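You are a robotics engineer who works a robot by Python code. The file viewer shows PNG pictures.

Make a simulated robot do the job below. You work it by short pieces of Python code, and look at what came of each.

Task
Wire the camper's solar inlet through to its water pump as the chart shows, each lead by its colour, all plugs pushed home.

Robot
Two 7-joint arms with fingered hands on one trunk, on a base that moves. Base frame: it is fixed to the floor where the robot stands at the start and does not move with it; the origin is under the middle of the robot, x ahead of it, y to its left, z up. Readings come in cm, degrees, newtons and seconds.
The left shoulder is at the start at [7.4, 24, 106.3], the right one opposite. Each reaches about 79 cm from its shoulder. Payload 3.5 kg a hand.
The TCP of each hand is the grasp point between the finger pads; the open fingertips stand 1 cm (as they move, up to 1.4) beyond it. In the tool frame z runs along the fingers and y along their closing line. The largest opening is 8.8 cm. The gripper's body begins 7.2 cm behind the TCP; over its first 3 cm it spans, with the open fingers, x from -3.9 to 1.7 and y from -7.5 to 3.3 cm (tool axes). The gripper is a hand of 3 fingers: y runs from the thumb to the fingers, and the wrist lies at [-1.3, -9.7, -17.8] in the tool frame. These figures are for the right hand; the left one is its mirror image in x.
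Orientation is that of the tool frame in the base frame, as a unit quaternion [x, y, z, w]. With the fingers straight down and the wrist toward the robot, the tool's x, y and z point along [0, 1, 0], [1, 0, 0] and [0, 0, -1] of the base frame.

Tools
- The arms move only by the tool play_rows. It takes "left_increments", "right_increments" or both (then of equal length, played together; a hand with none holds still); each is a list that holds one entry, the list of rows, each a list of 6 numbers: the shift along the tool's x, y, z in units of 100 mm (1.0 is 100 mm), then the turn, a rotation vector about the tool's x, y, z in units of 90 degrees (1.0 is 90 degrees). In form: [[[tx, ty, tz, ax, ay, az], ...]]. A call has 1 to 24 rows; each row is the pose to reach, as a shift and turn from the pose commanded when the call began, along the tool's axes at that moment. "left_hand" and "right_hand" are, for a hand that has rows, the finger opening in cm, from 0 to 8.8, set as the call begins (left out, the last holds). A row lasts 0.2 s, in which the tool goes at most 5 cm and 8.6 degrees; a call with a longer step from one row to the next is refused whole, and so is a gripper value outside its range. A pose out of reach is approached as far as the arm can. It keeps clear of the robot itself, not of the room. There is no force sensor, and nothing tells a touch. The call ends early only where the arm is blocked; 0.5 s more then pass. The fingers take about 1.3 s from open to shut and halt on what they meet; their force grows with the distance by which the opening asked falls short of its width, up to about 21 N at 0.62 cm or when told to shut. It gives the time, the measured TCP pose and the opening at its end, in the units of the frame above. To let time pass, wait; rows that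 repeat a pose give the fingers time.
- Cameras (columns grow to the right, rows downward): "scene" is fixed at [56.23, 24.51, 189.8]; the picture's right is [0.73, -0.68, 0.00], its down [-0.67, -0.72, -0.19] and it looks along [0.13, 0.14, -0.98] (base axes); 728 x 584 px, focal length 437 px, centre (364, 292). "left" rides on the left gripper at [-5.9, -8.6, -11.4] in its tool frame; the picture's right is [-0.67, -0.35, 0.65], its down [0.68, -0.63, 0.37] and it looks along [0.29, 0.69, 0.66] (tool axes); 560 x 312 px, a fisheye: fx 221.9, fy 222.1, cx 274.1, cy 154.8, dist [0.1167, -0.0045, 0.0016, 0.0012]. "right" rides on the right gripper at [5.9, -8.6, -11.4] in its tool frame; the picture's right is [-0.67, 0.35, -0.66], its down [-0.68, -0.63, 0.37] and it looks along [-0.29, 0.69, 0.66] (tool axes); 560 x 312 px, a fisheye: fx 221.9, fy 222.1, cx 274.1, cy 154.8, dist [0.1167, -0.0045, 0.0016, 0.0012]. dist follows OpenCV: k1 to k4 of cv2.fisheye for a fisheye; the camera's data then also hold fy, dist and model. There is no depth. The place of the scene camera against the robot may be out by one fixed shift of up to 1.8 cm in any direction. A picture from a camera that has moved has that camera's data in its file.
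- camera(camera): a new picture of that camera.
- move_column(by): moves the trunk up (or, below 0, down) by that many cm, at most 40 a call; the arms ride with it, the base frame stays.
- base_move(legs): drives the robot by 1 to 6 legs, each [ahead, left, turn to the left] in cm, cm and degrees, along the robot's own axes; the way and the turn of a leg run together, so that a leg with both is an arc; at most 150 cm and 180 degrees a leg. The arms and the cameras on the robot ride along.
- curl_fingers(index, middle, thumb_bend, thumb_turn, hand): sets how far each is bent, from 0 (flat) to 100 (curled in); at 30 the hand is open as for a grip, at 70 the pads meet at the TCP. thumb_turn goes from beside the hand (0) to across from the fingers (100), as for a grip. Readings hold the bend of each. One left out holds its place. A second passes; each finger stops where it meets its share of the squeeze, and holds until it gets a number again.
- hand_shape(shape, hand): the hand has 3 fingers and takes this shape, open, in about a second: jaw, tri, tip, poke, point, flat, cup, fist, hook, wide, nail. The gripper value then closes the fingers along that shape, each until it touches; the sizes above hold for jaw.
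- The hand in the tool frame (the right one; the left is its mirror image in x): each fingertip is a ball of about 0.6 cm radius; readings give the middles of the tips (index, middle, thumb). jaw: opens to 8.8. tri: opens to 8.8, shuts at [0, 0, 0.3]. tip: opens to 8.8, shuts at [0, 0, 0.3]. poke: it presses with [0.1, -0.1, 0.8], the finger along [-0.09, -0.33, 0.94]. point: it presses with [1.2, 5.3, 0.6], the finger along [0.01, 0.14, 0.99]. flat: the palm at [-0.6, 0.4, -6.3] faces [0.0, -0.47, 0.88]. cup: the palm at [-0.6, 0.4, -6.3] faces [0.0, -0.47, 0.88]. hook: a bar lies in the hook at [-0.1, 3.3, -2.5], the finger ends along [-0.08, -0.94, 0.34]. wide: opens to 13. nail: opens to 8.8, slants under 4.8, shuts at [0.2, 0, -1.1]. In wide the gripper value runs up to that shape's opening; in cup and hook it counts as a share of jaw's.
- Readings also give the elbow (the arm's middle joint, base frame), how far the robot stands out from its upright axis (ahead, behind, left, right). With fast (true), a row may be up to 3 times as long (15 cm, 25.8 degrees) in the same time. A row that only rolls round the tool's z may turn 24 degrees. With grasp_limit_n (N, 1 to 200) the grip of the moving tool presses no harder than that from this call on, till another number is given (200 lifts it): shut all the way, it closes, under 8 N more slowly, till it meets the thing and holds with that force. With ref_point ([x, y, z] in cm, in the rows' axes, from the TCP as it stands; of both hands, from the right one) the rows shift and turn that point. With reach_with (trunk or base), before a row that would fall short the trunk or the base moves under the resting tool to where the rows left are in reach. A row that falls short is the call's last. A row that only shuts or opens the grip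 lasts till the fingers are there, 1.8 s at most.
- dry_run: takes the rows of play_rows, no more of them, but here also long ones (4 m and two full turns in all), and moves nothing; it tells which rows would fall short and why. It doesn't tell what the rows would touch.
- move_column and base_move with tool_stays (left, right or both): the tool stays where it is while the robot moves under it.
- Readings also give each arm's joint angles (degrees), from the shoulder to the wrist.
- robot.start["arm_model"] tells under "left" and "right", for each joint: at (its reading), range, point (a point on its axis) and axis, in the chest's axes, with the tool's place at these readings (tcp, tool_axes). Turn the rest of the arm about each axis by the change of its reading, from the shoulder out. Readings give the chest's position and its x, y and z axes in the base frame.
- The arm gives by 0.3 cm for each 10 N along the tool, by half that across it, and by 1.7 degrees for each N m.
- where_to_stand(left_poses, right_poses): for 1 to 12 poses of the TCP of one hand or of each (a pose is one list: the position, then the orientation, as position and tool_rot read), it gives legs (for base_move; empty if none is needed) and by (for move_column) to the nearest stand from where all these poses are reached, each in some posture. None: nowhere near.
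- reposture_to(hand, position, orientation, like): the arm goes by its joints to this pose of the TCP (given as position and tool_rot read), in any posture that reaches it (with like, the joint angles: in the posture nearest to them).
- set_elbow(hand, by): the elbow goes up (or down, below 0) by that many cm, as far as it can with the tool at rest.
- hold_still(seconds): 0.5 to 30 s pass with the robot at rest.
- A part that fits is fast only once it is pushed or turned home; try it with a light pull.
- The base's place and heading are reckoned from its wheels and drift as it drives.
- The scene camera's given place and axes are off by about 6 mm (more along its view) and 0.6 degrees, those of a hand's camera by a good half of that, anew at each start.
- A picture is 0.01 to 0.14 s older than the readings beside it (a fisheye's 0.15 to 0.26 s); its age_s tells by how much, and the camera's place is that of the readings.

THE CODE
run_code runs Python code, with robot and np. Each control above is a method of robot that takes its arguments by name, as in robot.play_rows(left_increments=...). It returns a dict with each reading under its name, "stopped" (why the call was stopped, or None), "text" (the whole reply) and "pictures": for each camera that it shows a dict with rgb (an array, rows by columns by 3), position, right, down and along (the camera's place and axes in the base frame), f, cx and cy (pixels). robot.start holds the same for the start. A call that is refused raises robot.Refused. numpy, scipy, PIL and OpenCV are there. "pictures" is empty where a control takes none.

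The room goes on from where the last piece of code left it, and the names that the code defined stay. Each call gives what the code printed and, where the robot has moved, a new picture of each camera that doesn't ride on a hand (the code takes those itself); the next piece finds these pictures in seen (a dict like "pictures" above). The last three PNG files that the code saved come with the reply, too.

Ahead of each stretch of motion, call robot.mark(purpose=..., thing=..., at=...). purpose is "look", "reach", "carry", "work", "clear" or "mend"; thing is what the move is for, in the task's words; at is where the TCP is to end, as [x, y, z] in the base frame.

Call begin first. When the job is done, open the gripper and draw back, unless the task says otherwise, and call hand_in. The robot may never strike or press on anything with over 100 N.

Request:
begin()

```text
The code runs in /workdir/runs/start0.
time: 0.0
left_position: [36.9, 42.27, 97.17]
left_tool_rot: [0.708, 0.706, 0.0, 0.0]
left_opening: 8.77
left_shape: jaw
left_bend: [30.0, 30.0, 30.0, 97.0]
left_fingertips: [[-0.49, 4.97, 0.14], [0.88, 4.98, 0.3], [0.02, -4.97, 0.15]]
left_joint angles: [-27.1, 78.2, 62.9, 132.5, 112.2, -92.8, 55.3]
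left_elbow: [2.19, 53.54, 104.62]
right_position: [46.41, -5.62, 97.98]
right_tool_rot: [0.707, 0.707, 0.0, -0.001]
right_opening: 8.74
right_shape: jaw
right_bend: [30.0, 30.0, 30.0, 97.0]
right_fingertips: [[0.46, 4.87, 0.21], [-0.9, 5.06, 0.31], [-0.06, -5.02, 0.06]]
right_joint angles: [131.5, 56.9, -94.9, 127.0, -129.8, 89.2, -104.5]
right_elbow: [33.67, -34.52, 124.04]
trunk travel left (down, up): [-15.0, 30.5]
robot x, y, heading: [-0.41, -0.07, -0.2]
stands out: [52.7, 23.4, 60.2, 41.0]
chest position: [4.61, 0.06, 106.7]
chest axes: [[0.9696, -0.0003, -0.2446], [0.0, 1.0, -0.0013], [0.2446, 0.0012, 0.9696]]
at 0 s; pictures: scene
```

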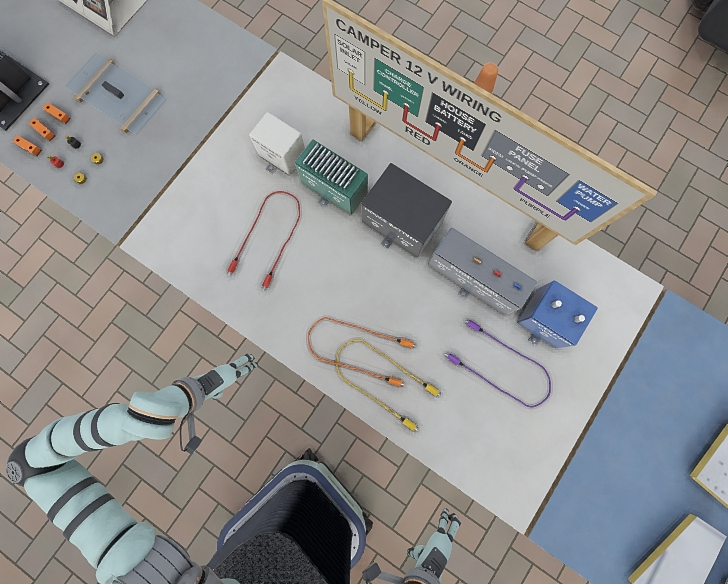

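```python
from PIL import Image
import cv2, json, os
print({k:v for k,v in robot.start.items() if k not in('pictures','text')})
s=robot.start['pictures']['scene']
print({k:v for k,v in s.items() if k!='rgb'})
def crop(p,x0,y0,x1,y1,sc,name):
    im=Image.fromarray(p['rgb'][y0:y1,x0:x1]).resize((int((x1-x0)*sc),int((y1-y0)*sc)),Image.LANCZOS); im.save(name)
crop(s,310,0,670,260,4,'a.png')
L=robot.camera(camera='left');R=robot.camera(camera='right')
print(L['text']); print({k:v for k,v in L['pictures']['left'].items() if k!='rgb'})
crop(L['pictures']['left'],0,0,560,312,2,'l.png');crop(R['pictures']['right'],0,0,560,312,2,'r.png')
```

```text
{'stopped': None, 'time': 0.0, 'left_position': [36.9, 42.27, 97.17], 'left_tool_rot': [0.708, 0.706, 0.0, 0.0], 'left_opening': 8.77, 'left_shape': 'jaw', 'left_bend': [30.0, 30.0, 30.0, 97.0], 'left_fingertips': [[-0.49, 4.97, 0.14], [0.88, 4.98, 0.3], [0.02, -4.97, 0.15]], 'left_joint angles': [-27.1, 78.2, 62.9, 132.5, 112.2, -92.8, 55.3], 'left_elbow': [2.19, 53.54, 104.62], 'right_position': [46.41, -5.62, 97.98], 'right_tool_rot': [0.707, 0.707, 0.0, -0.001], 'right_opening': 8.74, 'right_shape': 'jaw', 'right_bend': [30.0, 30.0, 30.0, 97.0], 'right_fingertips': [[0.46, 4.87, 0.21], [-0.9, 5.06, 0.31], [-0.06, -5.02, 0.06]], 'right_joint angles': [131.5, 56.9, -94.9, 127.0, -129.8, 89.2, -104.5], 'right_elbow': [33.67, -34.52, 124.04], 'trunk travel left (down, up)': [-15.0, 30.5], 'robot x, y, heading': [-0.41, -0.07, -0.2], 'stands out': [52.7, 23.4, 60.2, 41.0], 'chest position': [4.61, 0.06, 106.7], 'chest axes': [[0.9696, -0.0003, -0.2446], [0.0, 1.0, -0.0013], [0.2446, 0.0012, 0.9696]], 'arm_model': {'left': {'at': [-27.07, 78.18, 62.89, 132.55, 112.25, -92.84, 55.3], 'range': [[-66.0, 170.0], [-23.0, 147.0], [-147.0, 147.0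], [2.0, 144.0], [-164.0, 164.0], [-164.0, 164.0], [-172.0, 172.0]], 'point': [[3.67, 17.17, 0.08], [2.76, 23.84, 0.3], [0.77, 32.54, -1.09], [-1.69, 53.62, -2.61], [5.79, 52.05, 3.18], [19.55, 43.23, 13.71], [23.84, 43.23, 10.27]], 'axis': [[0.0011, -0.955, -0.2967], [0.8916, 0.1353, -0.432], [0.2205, -0.9632, 0.1535], [0.6136, 0.0146, -0.7895], [-0.7077, 0.4536, -0.5416], [-0.8358, -0.4921, -0.2434], [-0.7802, -0.0007, 0.6255]], 'slides': [False, False, False, False, False, False, False], 'tcp': [33.32, 41.98, -1.14], 'tool_axes': [[0.0006, 1.0, 0.0018], [0.9691, -0.001, 0.2466], [0.2466, 0.0016, -0.9691]]}, 'right': {'at': [131.5, 56.9, -94.92, 127.03, -129.77, 89.24, -104.5], 'range': [[-66.0, 170.0], [-23.0, 147.0], [-147.0, 147.0], [2.0, 144.0], [-164.0, 164.0], [-164.0, 164.0], [-172.0, 172.0]], 'point': [[3.68, -17.43, 0.04], [5.16, -23.2, 3.2], [10.35, -27.36, 9.32], [24.0, -34.64, 23.93], [26.97, -25.59, 22.82], [28.52, -7.2, 16.72], [32.81, -7.19, 13.28]], 'axis': [[-0.0005, -0.9557, 0.2944], [0.6648, -0.2202, -0.7138], [0.5743, -0.4605, 0.6769], [-0.6213, 0.2932, 0.7266], [0.0796, 0.9462, -0.3137], [-0.1348, 0.2196, -0.9662], [0.7798, 0.0018, -0.6261]], 'slides': [False, False, False, False, False, False, False], 'tcp': [42.29, -5.89, 1.87], 'tool_axes': [[0.0001, 1.0, 0.0029], [0.9693, -0.0008, 0.246], [0.246, 0.0028, -0.9693]]}}}
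{'position': array([ 56.23,  24.51, 189.8 ]), 'right': array([ 0.7346, -0.6785,  0.    ]), 'down': array([-0.6664, -0.7215, -0.188 ]), 'along': array([ 0.1276,  0.1381, -0.9822]), 'f': 436.8, 'cx': 364.0, 'cy': 292.0, 'age_s': 0.102}
taken
{'position': array([ 28.25,  36.4 , 108.57]), 'right': array([-0.3486, -0.6703, -0.6551]), 'down': array([-0.6295,  0.6852, -0.3663]), 'along': array([ 0.6944,  0.2847, -0.6609]), 'f': 221.9, 'cx': 274.1, 'cy': 154.8, 'fy': 222.1, 'dist': array([ 0.1167, -0.0045,  0.0016,  0.0012]), 'model': 'fisheye', 'age_s': 0.216}
at 0 s; pictures: a.png, l.png, r.png
```

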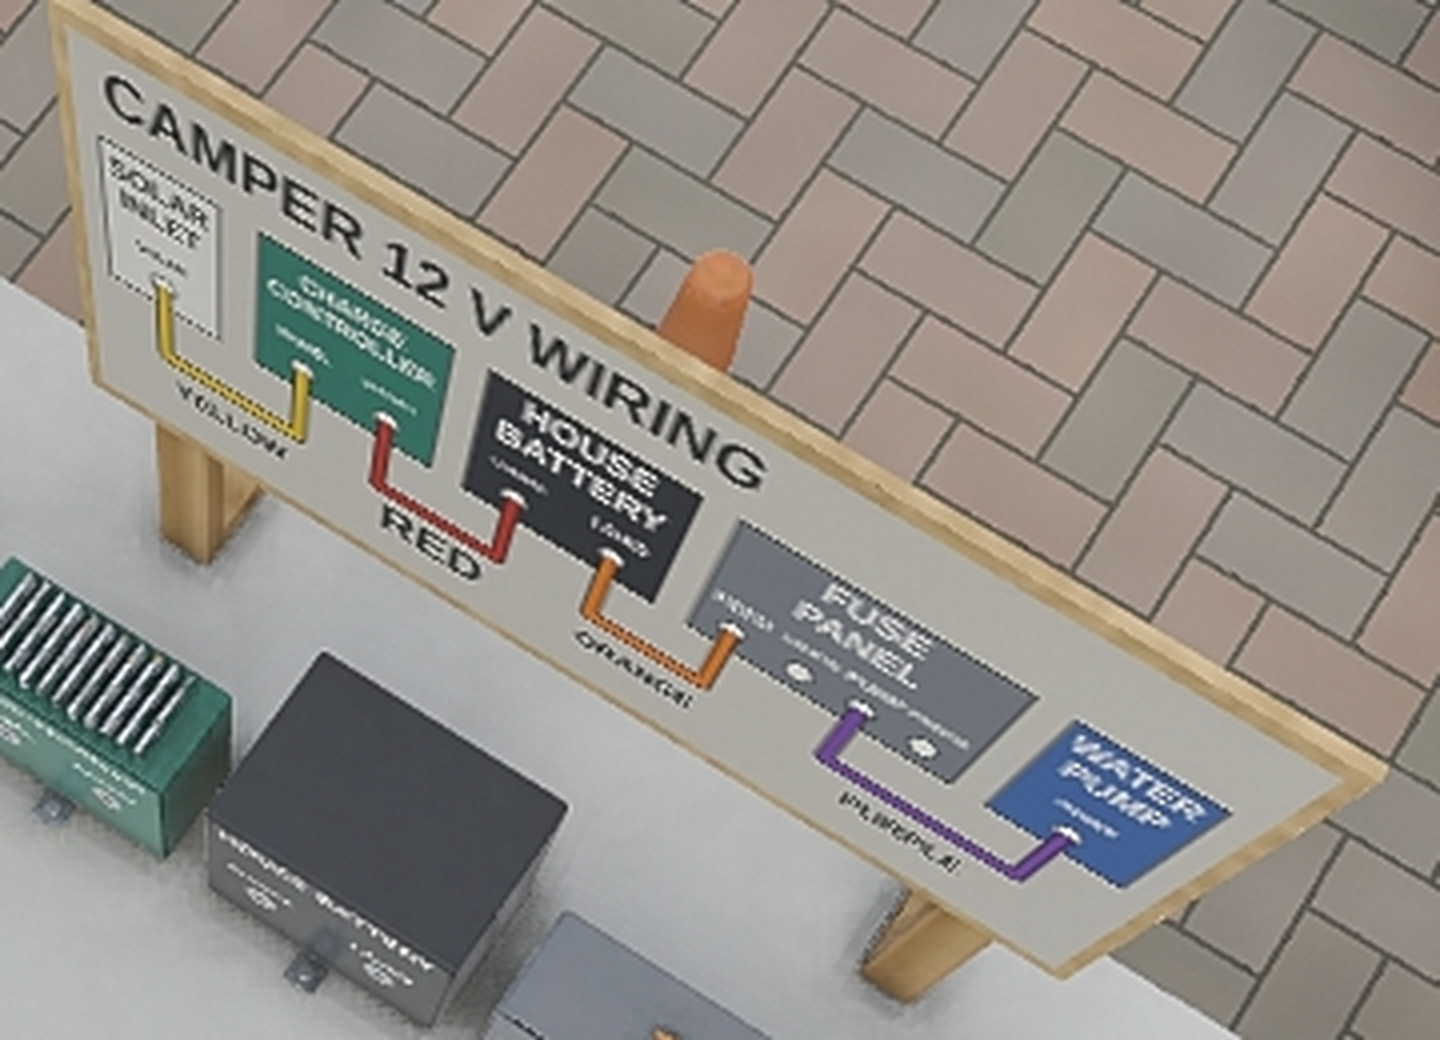

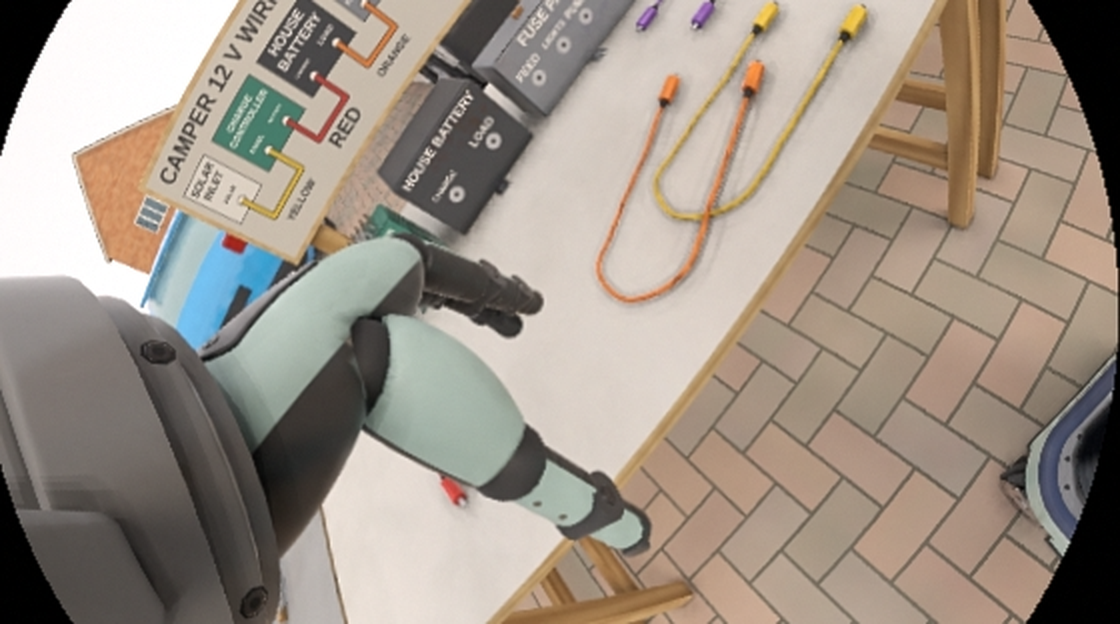

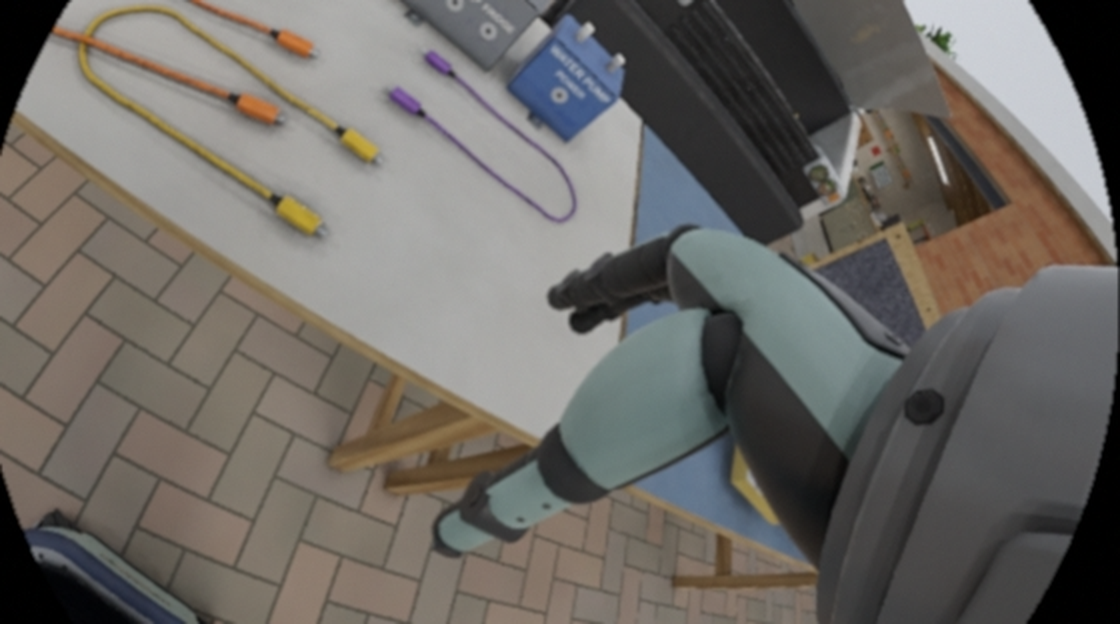

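```python
S0=s; L0=L['pictures']['left']; R0=R['pictures']['right']
def cropg(p,x0,y0,x1,y1,sc,name,step=10):
    from PIL import ImageDraw
    im=Image.fromarray(p['rgb'][y0:y1,x0:x1]).resize((int((x1-x0)*sc),int((y1-y0)*sc)),Image.BICUBIC)
    d=ImageDraw.Draw(im)
    for x in range((x0+step-1)//step*step,x1,step):
        X=(x-x0+0.5)*sc; d.line([(X,0),(X,8)],fill=(255,0,255)); d.text((X+2,8),str(x),fill=(255,0,255))
    for y in range((y0+step-1)//step*step,y1,step):
        Y=(y-y0+0.5)*sc; d.line([(0,Y),(8,Y)],fill=(255,0,255)); d.text((10,Y-4),str(y),fill=(255,0,255))
    im.save(name)
cropg(S0,290,300,570,450,5,'a.png')
cropg(S0,210,100,470,310,5,'b.png')
cropg(S0,410,210,620,370,6,'c.png')
```

```text
at 0 s; pictures: a.png, b.png, c.png
```

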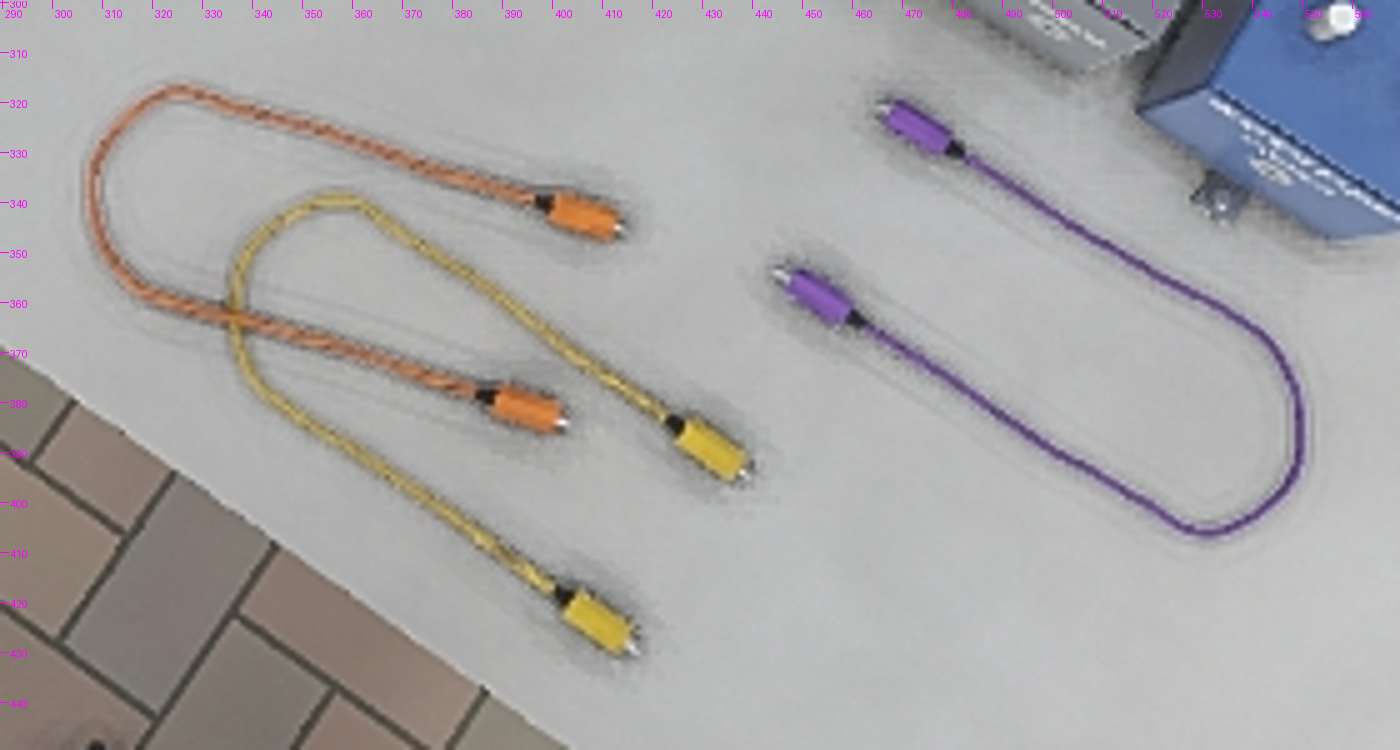

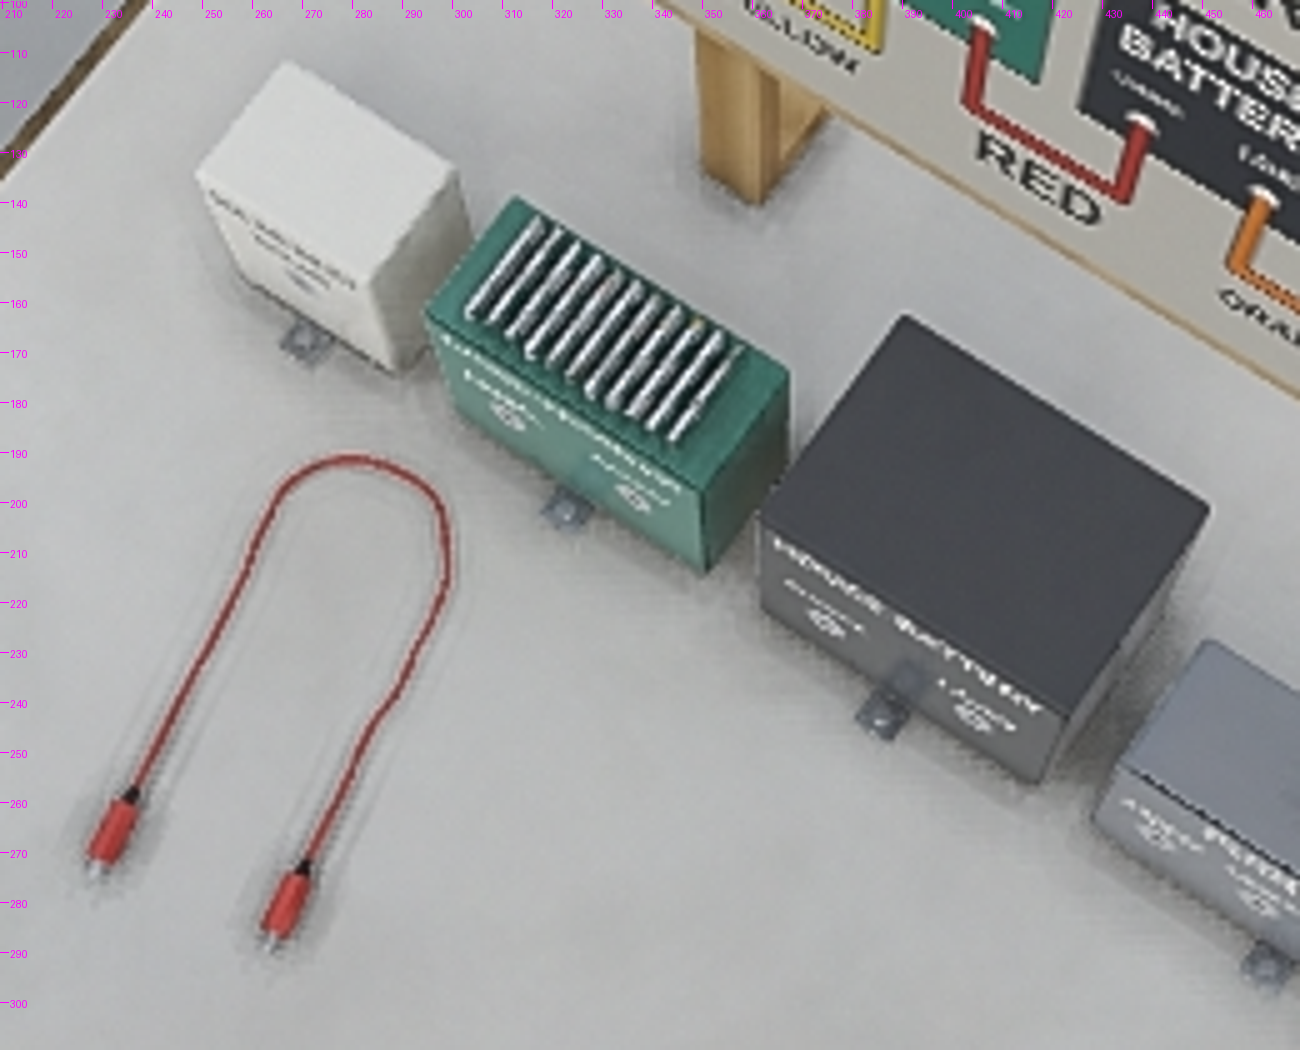

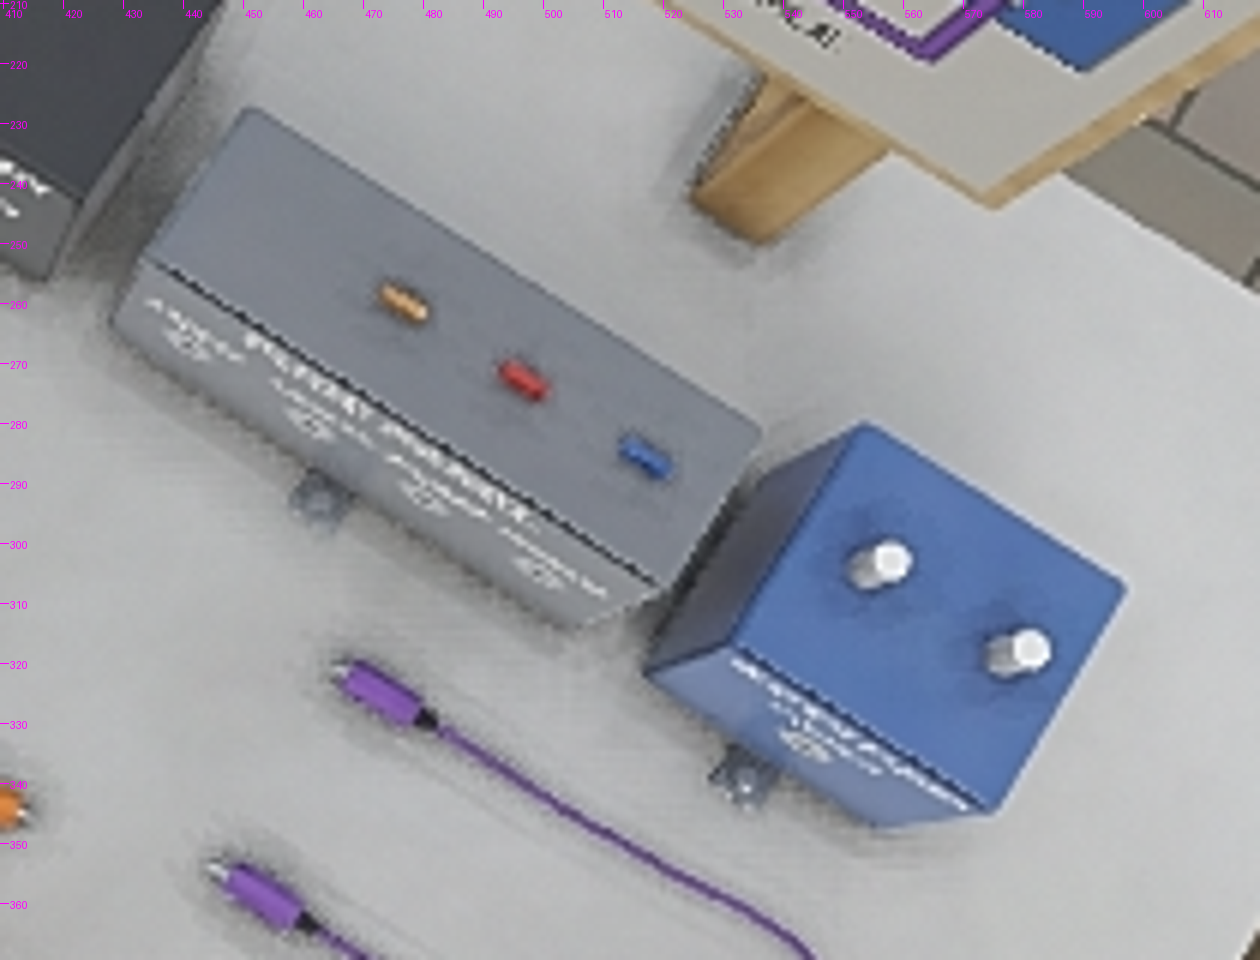

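```python
cropg(L0,170,0,450,160,5,'a.png')
cropg(R0,0,0,320,140,4.5,'b.png')
cropg(L0,60,0,250,140,7,'c.png')
```

```text
at 0 s; pictures: a.png, b.png, c.png
```

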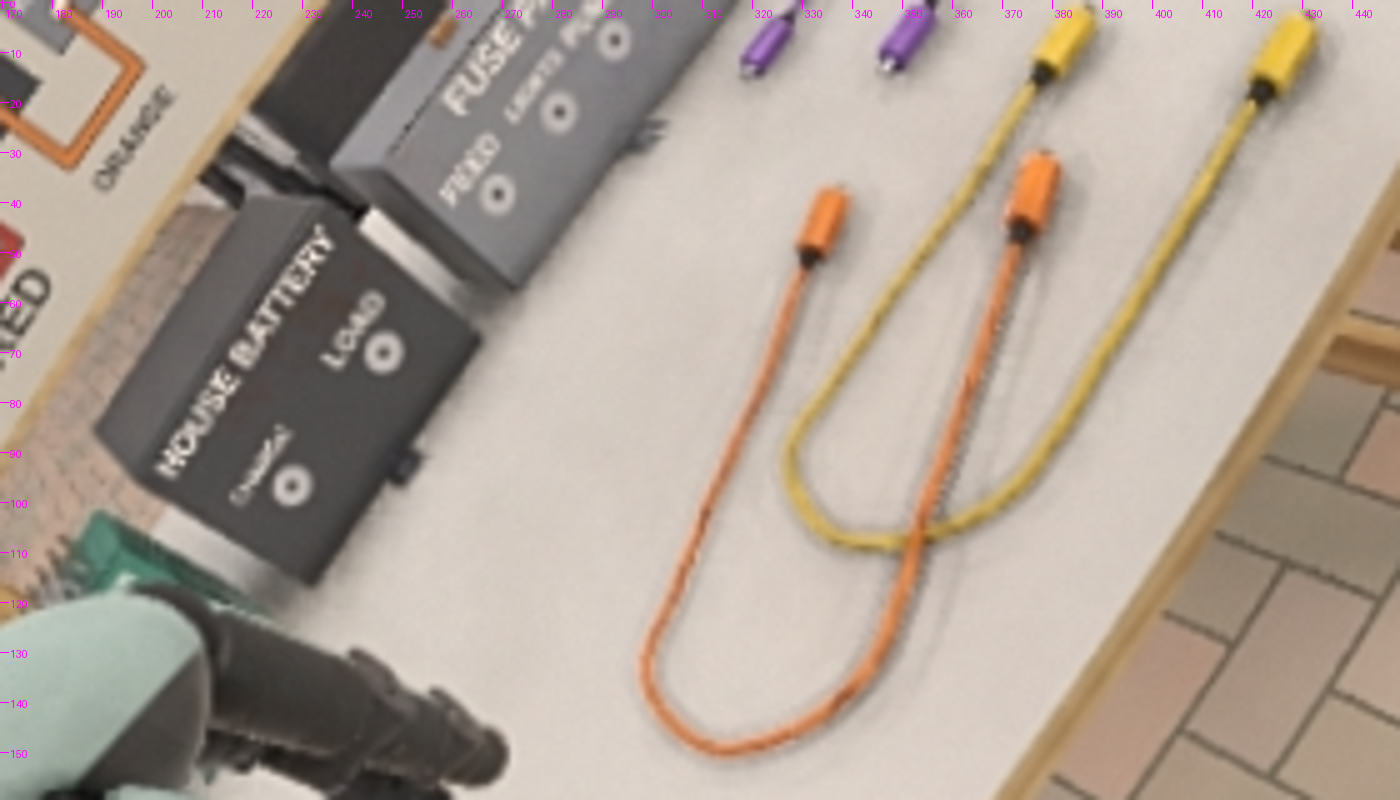

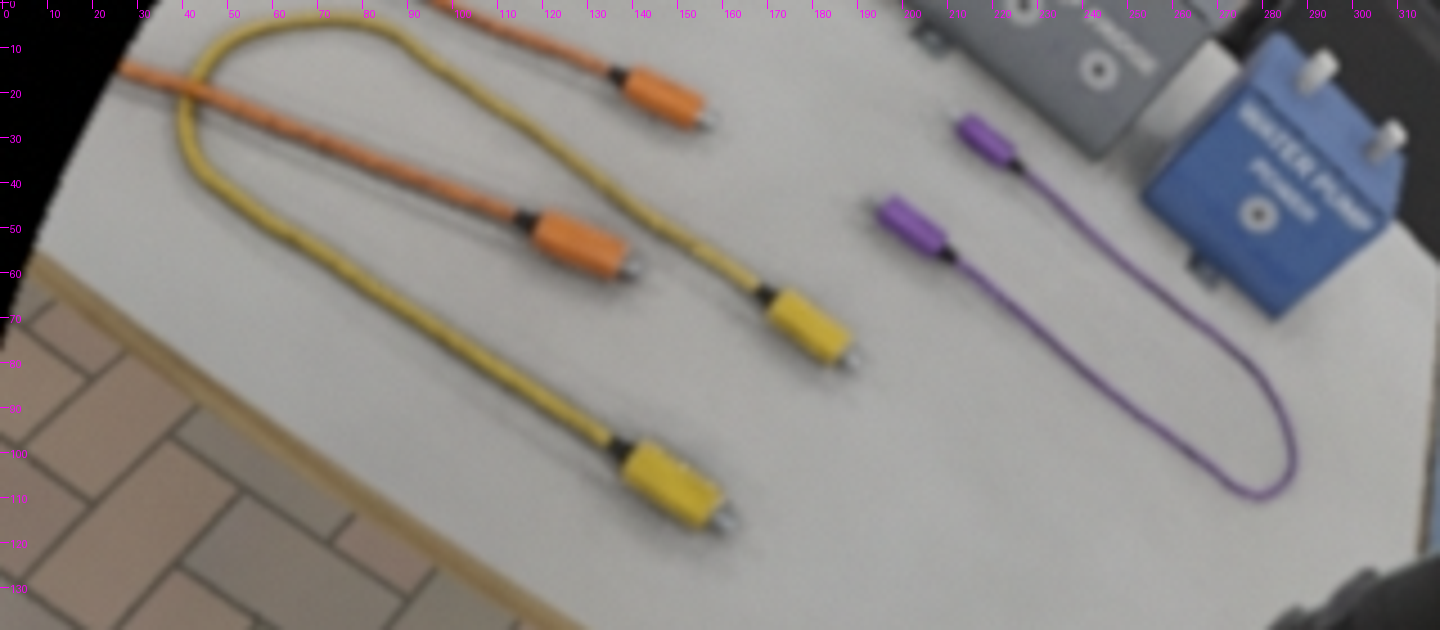

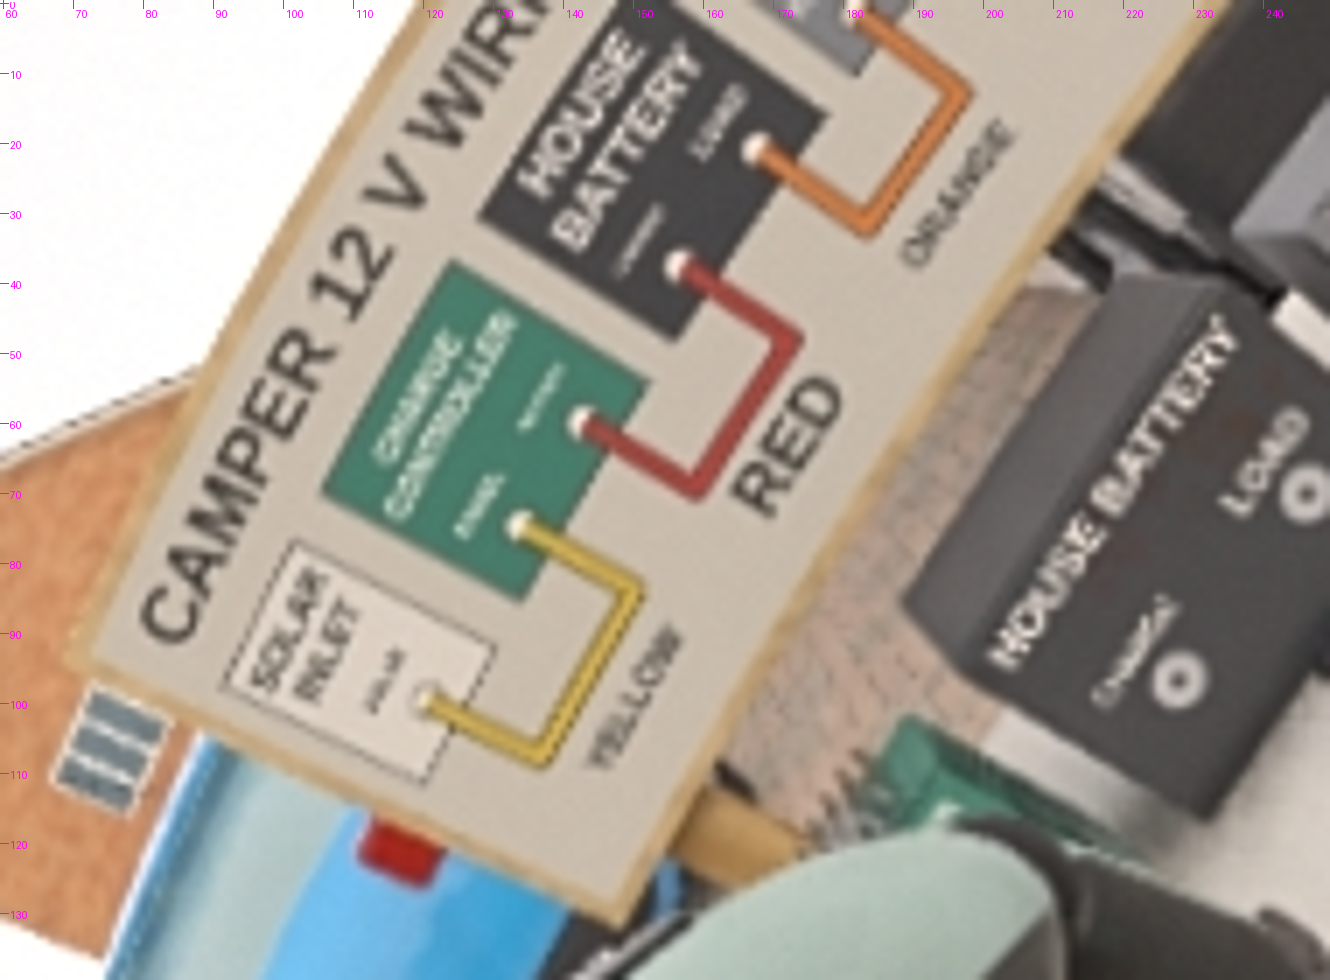

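```python
from scipy.spatial.transform import Rotation as Rot
from scipy.optimize import least_squares
np.set_printoptions(precision=2,suppress=True,linewidth=150)
def camR(p): return np.array([p['right'],p['down'],p['along']]).T
def ray(p,u,v):
    if p.get('model')=='fisheye':
        x=(u-p['cx'])/p['f'];y=(v-p['cy'])/p['fy'];td=np.hypot(x,y);t=td;k=p['dist']
        for _ in range(30):
            f=t*(1+k[0]*t**2+k[1]*t**4+k[2]*t**6+k[3]*t**8)-td
            t-=f/(1+3*k[0]*t**2+5*k[1]*t**4+7*k[2]*t**6+9*k[3]*t**8)
        d=np.array([np.sin(t)*x/max(td,1e-9),np.sin(t)*y/max(td,1e-9),np.cos(t)])
    else:
        d=np.array([(u-p['cx'])/p['f'],(v-p['cy'])/p['f'],1.]);d/=np.linalg.norm(d)
    d=camR(p)@d
    return np.array(p['position']),d/np.linalg.norm(d)
def proj(p,P):
    P=np.asarray(P,float); c=(P-p['position'])@camR(p)
    if p.get('model')=='fisheye':
        r=np.hypot(c[...,0],c[...,1]);t=np.arctan2(r,c[...,2]);k=p['dist']
        td=t*(1+k[0]*t**2+k[1]*t**4+k[2]*t**6+k[3]*t**8);r=np.maximum(r,1e-9)
        return np.stack([p['cx']+p['f']*td*c[...,0]/r,p['cy']+p['fy']*td*c[...,1]/r],-1)
    return np.stack([p['cx']+p['f']*c[...,0]/c[...,2],p['cy']+p['f']*c[...,1]/c[...,2]],-1)
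def tri(obs):
    A=np.zeros((3,3));b=np.zeros(3);rs=[ray(*o) for o in obs]
    for o,d in rs:
        M=np.eye(3)-np.outer(d,d);A+=M;b+=M@o
    X=np.linalg.solve(A,b)
    return X,[round(float(np.linalg.norm(np.cross(X-o,d))),2) for o,d in rs]
def onz(p,u,v,z):
    o,d=ray(p,u,v);return o+d*(z-o[2])/d[2]
def px(x0,y0,sc): return lambda X,Y:(x0+X/sc-0.5,y0+Y/sc-0.5)
sa=px(290,300,5);sb=px(210,100,5);sc_=px(410,210,6);la=px(170,0,5);rb=px(0,0,4.5)
pts={'o_far':[(S0,*sa(585,217)),(L0,*la(825,220)),(R0,*rb(664,100))],
'o_near':[(S0,*sa(527,410)),(L0,*la(1034,190)),(R0,*rb(580,246))],
'y_far':[(S0,*sa(712,451)),(L0,*la(1066,40)),(R0,*rb(810,327))],
'y_near':[(S0,*sa(599,622)),(L0,*la(1284,52)),(R0,*rb(674,485))],
'p_far':[(S0,*sa(918,127)),(L0,*la(768,45)),(R0,*rb(986,141))],
'p_near':[(S0,*sa(820,296)),(L0,*la(908,38)),(R0,*rb(912,227))],
'CHARGE':[(S0,*sb(827,624)),(L0,*la(292,485))],
'LOAD':[(S0,*sb(973,718)),(L0,*la(383,353))],
'FEED':[(S0,*sc_(190,347)),(L0,*la(497,194))],
'LIGHTS':[(S0,*sc_(311,425)),(L0,*la(559,112))],
'PUMP':[(S0,*sc_(425,499)),(L0,*la(614,40)),(R0,*rb(1024,5))],
'FRIDGE':[(S0,*sc_(540,575)),(R0,*rb(1098,71))],
'POWER':[(S0,*sc_(806,745)),(R0,*rb(1258,215))],
'bat_bl':[(S0,*sb(763,607)),(L0,*la(314,587))],
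'bat_br':[(S0,*sb(1035,785)),(L0,*la(482,340))],
'fuse_bl':[(S0,*sc_(110,325)),(L0,*la(514,291))],
'fuse_br':[(S0,*sc_(578,628)),(R0,*rb(1097,160))],
'pump_bl':[(S0,*sc_(645,673)),(R0,*rb(1143,197))],
'pump_br':[(S0,*sc_(877,828)),(R0,*rb(1275,320))],
}
for k,o in pts.items():
    print(k,*tri(o), tri(o[1:])[0] if len(o)>2 else '')
```

```text
o_far [69.8  23.44 79.25] [0.32, 0.38, 0.14] [70.35 23.65 78.9 ]
o_near [61.2  18.51 79.31] [0.4, 0.45, 0.17] [61.73 18.67 78.9 ]
y_far [66.53 11.03 79.3 ] [0.51, 0.49, 0.13] [67.14 11.2  78.86]
y_near [56.9   8.89 79.29] [0.52, 0.5, 0.16] [57.42  9.   78.83]
p_far [85.34 15.39 79.23] [0.42, 0.42, 0.15] [86.04 15.59 78.88]
p_near [75.76 12.81 79.14] [0.52, 0.49, 0.16] [76.44 13.02 78.73]
CHARGE [84.02 50.69 83.43] [0.18, 0.18] 
LOAD [86.09 42.1  83.36] [0.24, 0.24] 
FEED [88.61 31.36 83.33] [0.39, 0.39] 
LIGHTS [90.01 25.57 83.28] [0.39, 0.39] 
PUMP [91.25 20.22 83.44] [0.47, 0.47, 0.16] [92.06 20.51 83.12]
FRIDGE [92.12 14.58 83.75] [0.22, 0.22] 
POWER [95.01  2.56 83.74] [0.33, 0.33] 
bat_bl [83.42 54.88 78.6 ] [0.17, 0.17] 
bat_br [87.27 38.04 78.72] [0.29, 0.29] 
fuse_bl [88.09 34.68 78.85] [0.36, 0.36] 
fuse_br [93.16 11.51 79.28] [0.26, 0.26] 
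pump_bl [93.84  8.2  79.45] [0.17, 0.17] 
pump_br [96.3  -2.82 79.27] [0.27, 0.27]
at 0 s; pictures: none, as the robot has not moved
```

```python
ZT=78.4
for k,uv in {'FL':(120,247),'FR':(528,533),'BR':(664,288),'BL':(277,52)}.items(): print(k,onz(S0,*uv,ZT))
for z in (0,20,30,40): print('base',z,[onz(S0,*uv,z) for uv in [(308,452),(368,522),(222,530)]])
th=np.radians(12.9);U=np.array([np.cos(th),np.sin(th),0]);V=np.array([-np.sin(th),np.cos(th),0]);Z=np.array([0,0,1.])
def T(P): return np.array([P@U,P@V,P[2]])
def Ti(u,v,z): return u*U+v*V+z*Z
for k,uv in {'FL':(120,247),'FR':(528,533),'BR':(664,288),'BL':(277,52)}.items(): print(k,T(onz(S0,*uv,ZT)))
for k,o in pts.items(): print(k,T(tri(o)[0]))
def onu(p,u,v,uu):
    o,d=ray(p,u,v);return o+d*(uu-o@U)/(d@U)
for k,uv in {'SOLAR':sb(303,283),'PANEL':sb(508,417),'BATTERY':sb(633,498),'CHARGE':sb(827,624)}.items(): print(k,T(onz(S0,*uv,83.4)))
for k,uv in {'solar top':sb(369,282),'ctrl top':sb(704,488),'bat top':sb(1068,715),'fuse top':sc_(660,590),'pump top':sc_(735,645)}.items(): print(k,T(onu(S0,*uv,93.3)))
from PIL import ImageDraw
def topview(p,z,u0,u1,v0,v1,sc,name,grid=5):
    us=np.arange(u1,u0,-1/sc);vs=np.arange(v1,v0,-1/sc)
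    vv,uu=np.meshgrid(vs,us);P=uu[...,None]*U+vv[...,None]*V+z*Z
    q=proj(p,P).astype(np.float32)
    im=Image.fromarray(cv2.remap(p['rgb'],q[...,0],q[...,1],cv2.INTER_CUBIC));d=ImageDraw.Draw(im,'RGBA')
    for u in np.arange(np.ceil(u0/grid)*grid,u1,grid): d.line([(0,(u1-u)*sc),(im.width,(u1-u)*sc)],fill=(0,0,255,50));d.text((2,(u1-u)*sc),f'{u:g}',fill=(0,0,255))
    for v in np.arange(np.ceil(v0/grid)*grid,v1,grid): d.line([((v1-v)*sc,0),((v1-v)*sc,im.height)],fill=(0,0,255,50));d.text(((v1-v)*sc,2),f'{v:g}',fill=(0,0,255))
    im.save(name)
topview(S0,79,35,115,-45,75,12,'a.png')
cropg(S0,0,340,520,584,2.7,'b.png',20)
```

```text
FL [31.46 92.94 78.4 ]
FR [ 59.9  -28.29  78.4 ]
BR [128.75 -11.99  78.4 ]
BL [100.27 109.39  78.4 ]
base 0 [array([18.19, 17.43,  0.  ]), array([ 18.21, -19.03,   0.  ]), array([-26.77,  18.48,  -0.  ])]
base 20 [array([22.19, 18.18, 20.  ]), array([ 22.22, -14.44,  20.  ]), array([-18.02,  19.12,  20.  ])]
base 30 [array([24.2 , 18.55, 30.  ]), array([ 24.22, -12.15,  30.  ]), array([-13.65,  19.43,  30.  ])]
base 40 [array([26.2 , 18.92, 40.  ]), array([26.22, -9.85, 40.  ]), array([-9.28, 19.75, 40.  ])]
FL [51.41 83.57 78.4 ]
FR [ 52.07 -40.95  78.4 ]
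BR [122.82 -40.43  78.4 ]
BL [122.16  84.24  78.4 ]
o_far [73.28  7.26 79.25]
o_near [63.79  4.38 79.31]
y_far [67.31 -4.1  79.3 ]
y_near [57.44 -4.04 79.29]
p_far [86.63 -4.05 79.23]
p_near [76.71 -4.42 79.14]
CHARGE [93.22 30.65 83.43]
LOAD [93.32 21.81 83.36]
FEED [93.38 10.79 83.33]
LIGHTS [93.44  4.83 83.28]
PUMP [93.47 -0.66 83.44]
FRIDGE [93.05 -6.35 83.75]
POWER [ 93.18 -18.71  83.74]
bat_bl [93.56 34.88 78.6 ]
bat_br [93.56 17.59 78.72]
fuse_bl [93.61 14.14 78.85]
fuse_br [93.38 -9.58 79.28]
pump_bl [ 93.3  -12.96  79.45]
pump_br [ 93.24 -24.24  79.27]
SOLAR [93.23 63.87 83.4 ]
PANEL [93.2  50.54 83.4 ]
BATTERY [93.21 42.59 83.4 ]
CHARGE [93.21 30.48 83.4 ]
solar top [93.3  58.27 89.32]
ctrl top [93.3  37.92 90.7 ]
bat top [93.3  17.19 91.72]
fuse top [93.3  -9.66 89.88]
pump top [ 93.3  -13.28  89.22]
at 0 s; pictures: a.png, b.png
```

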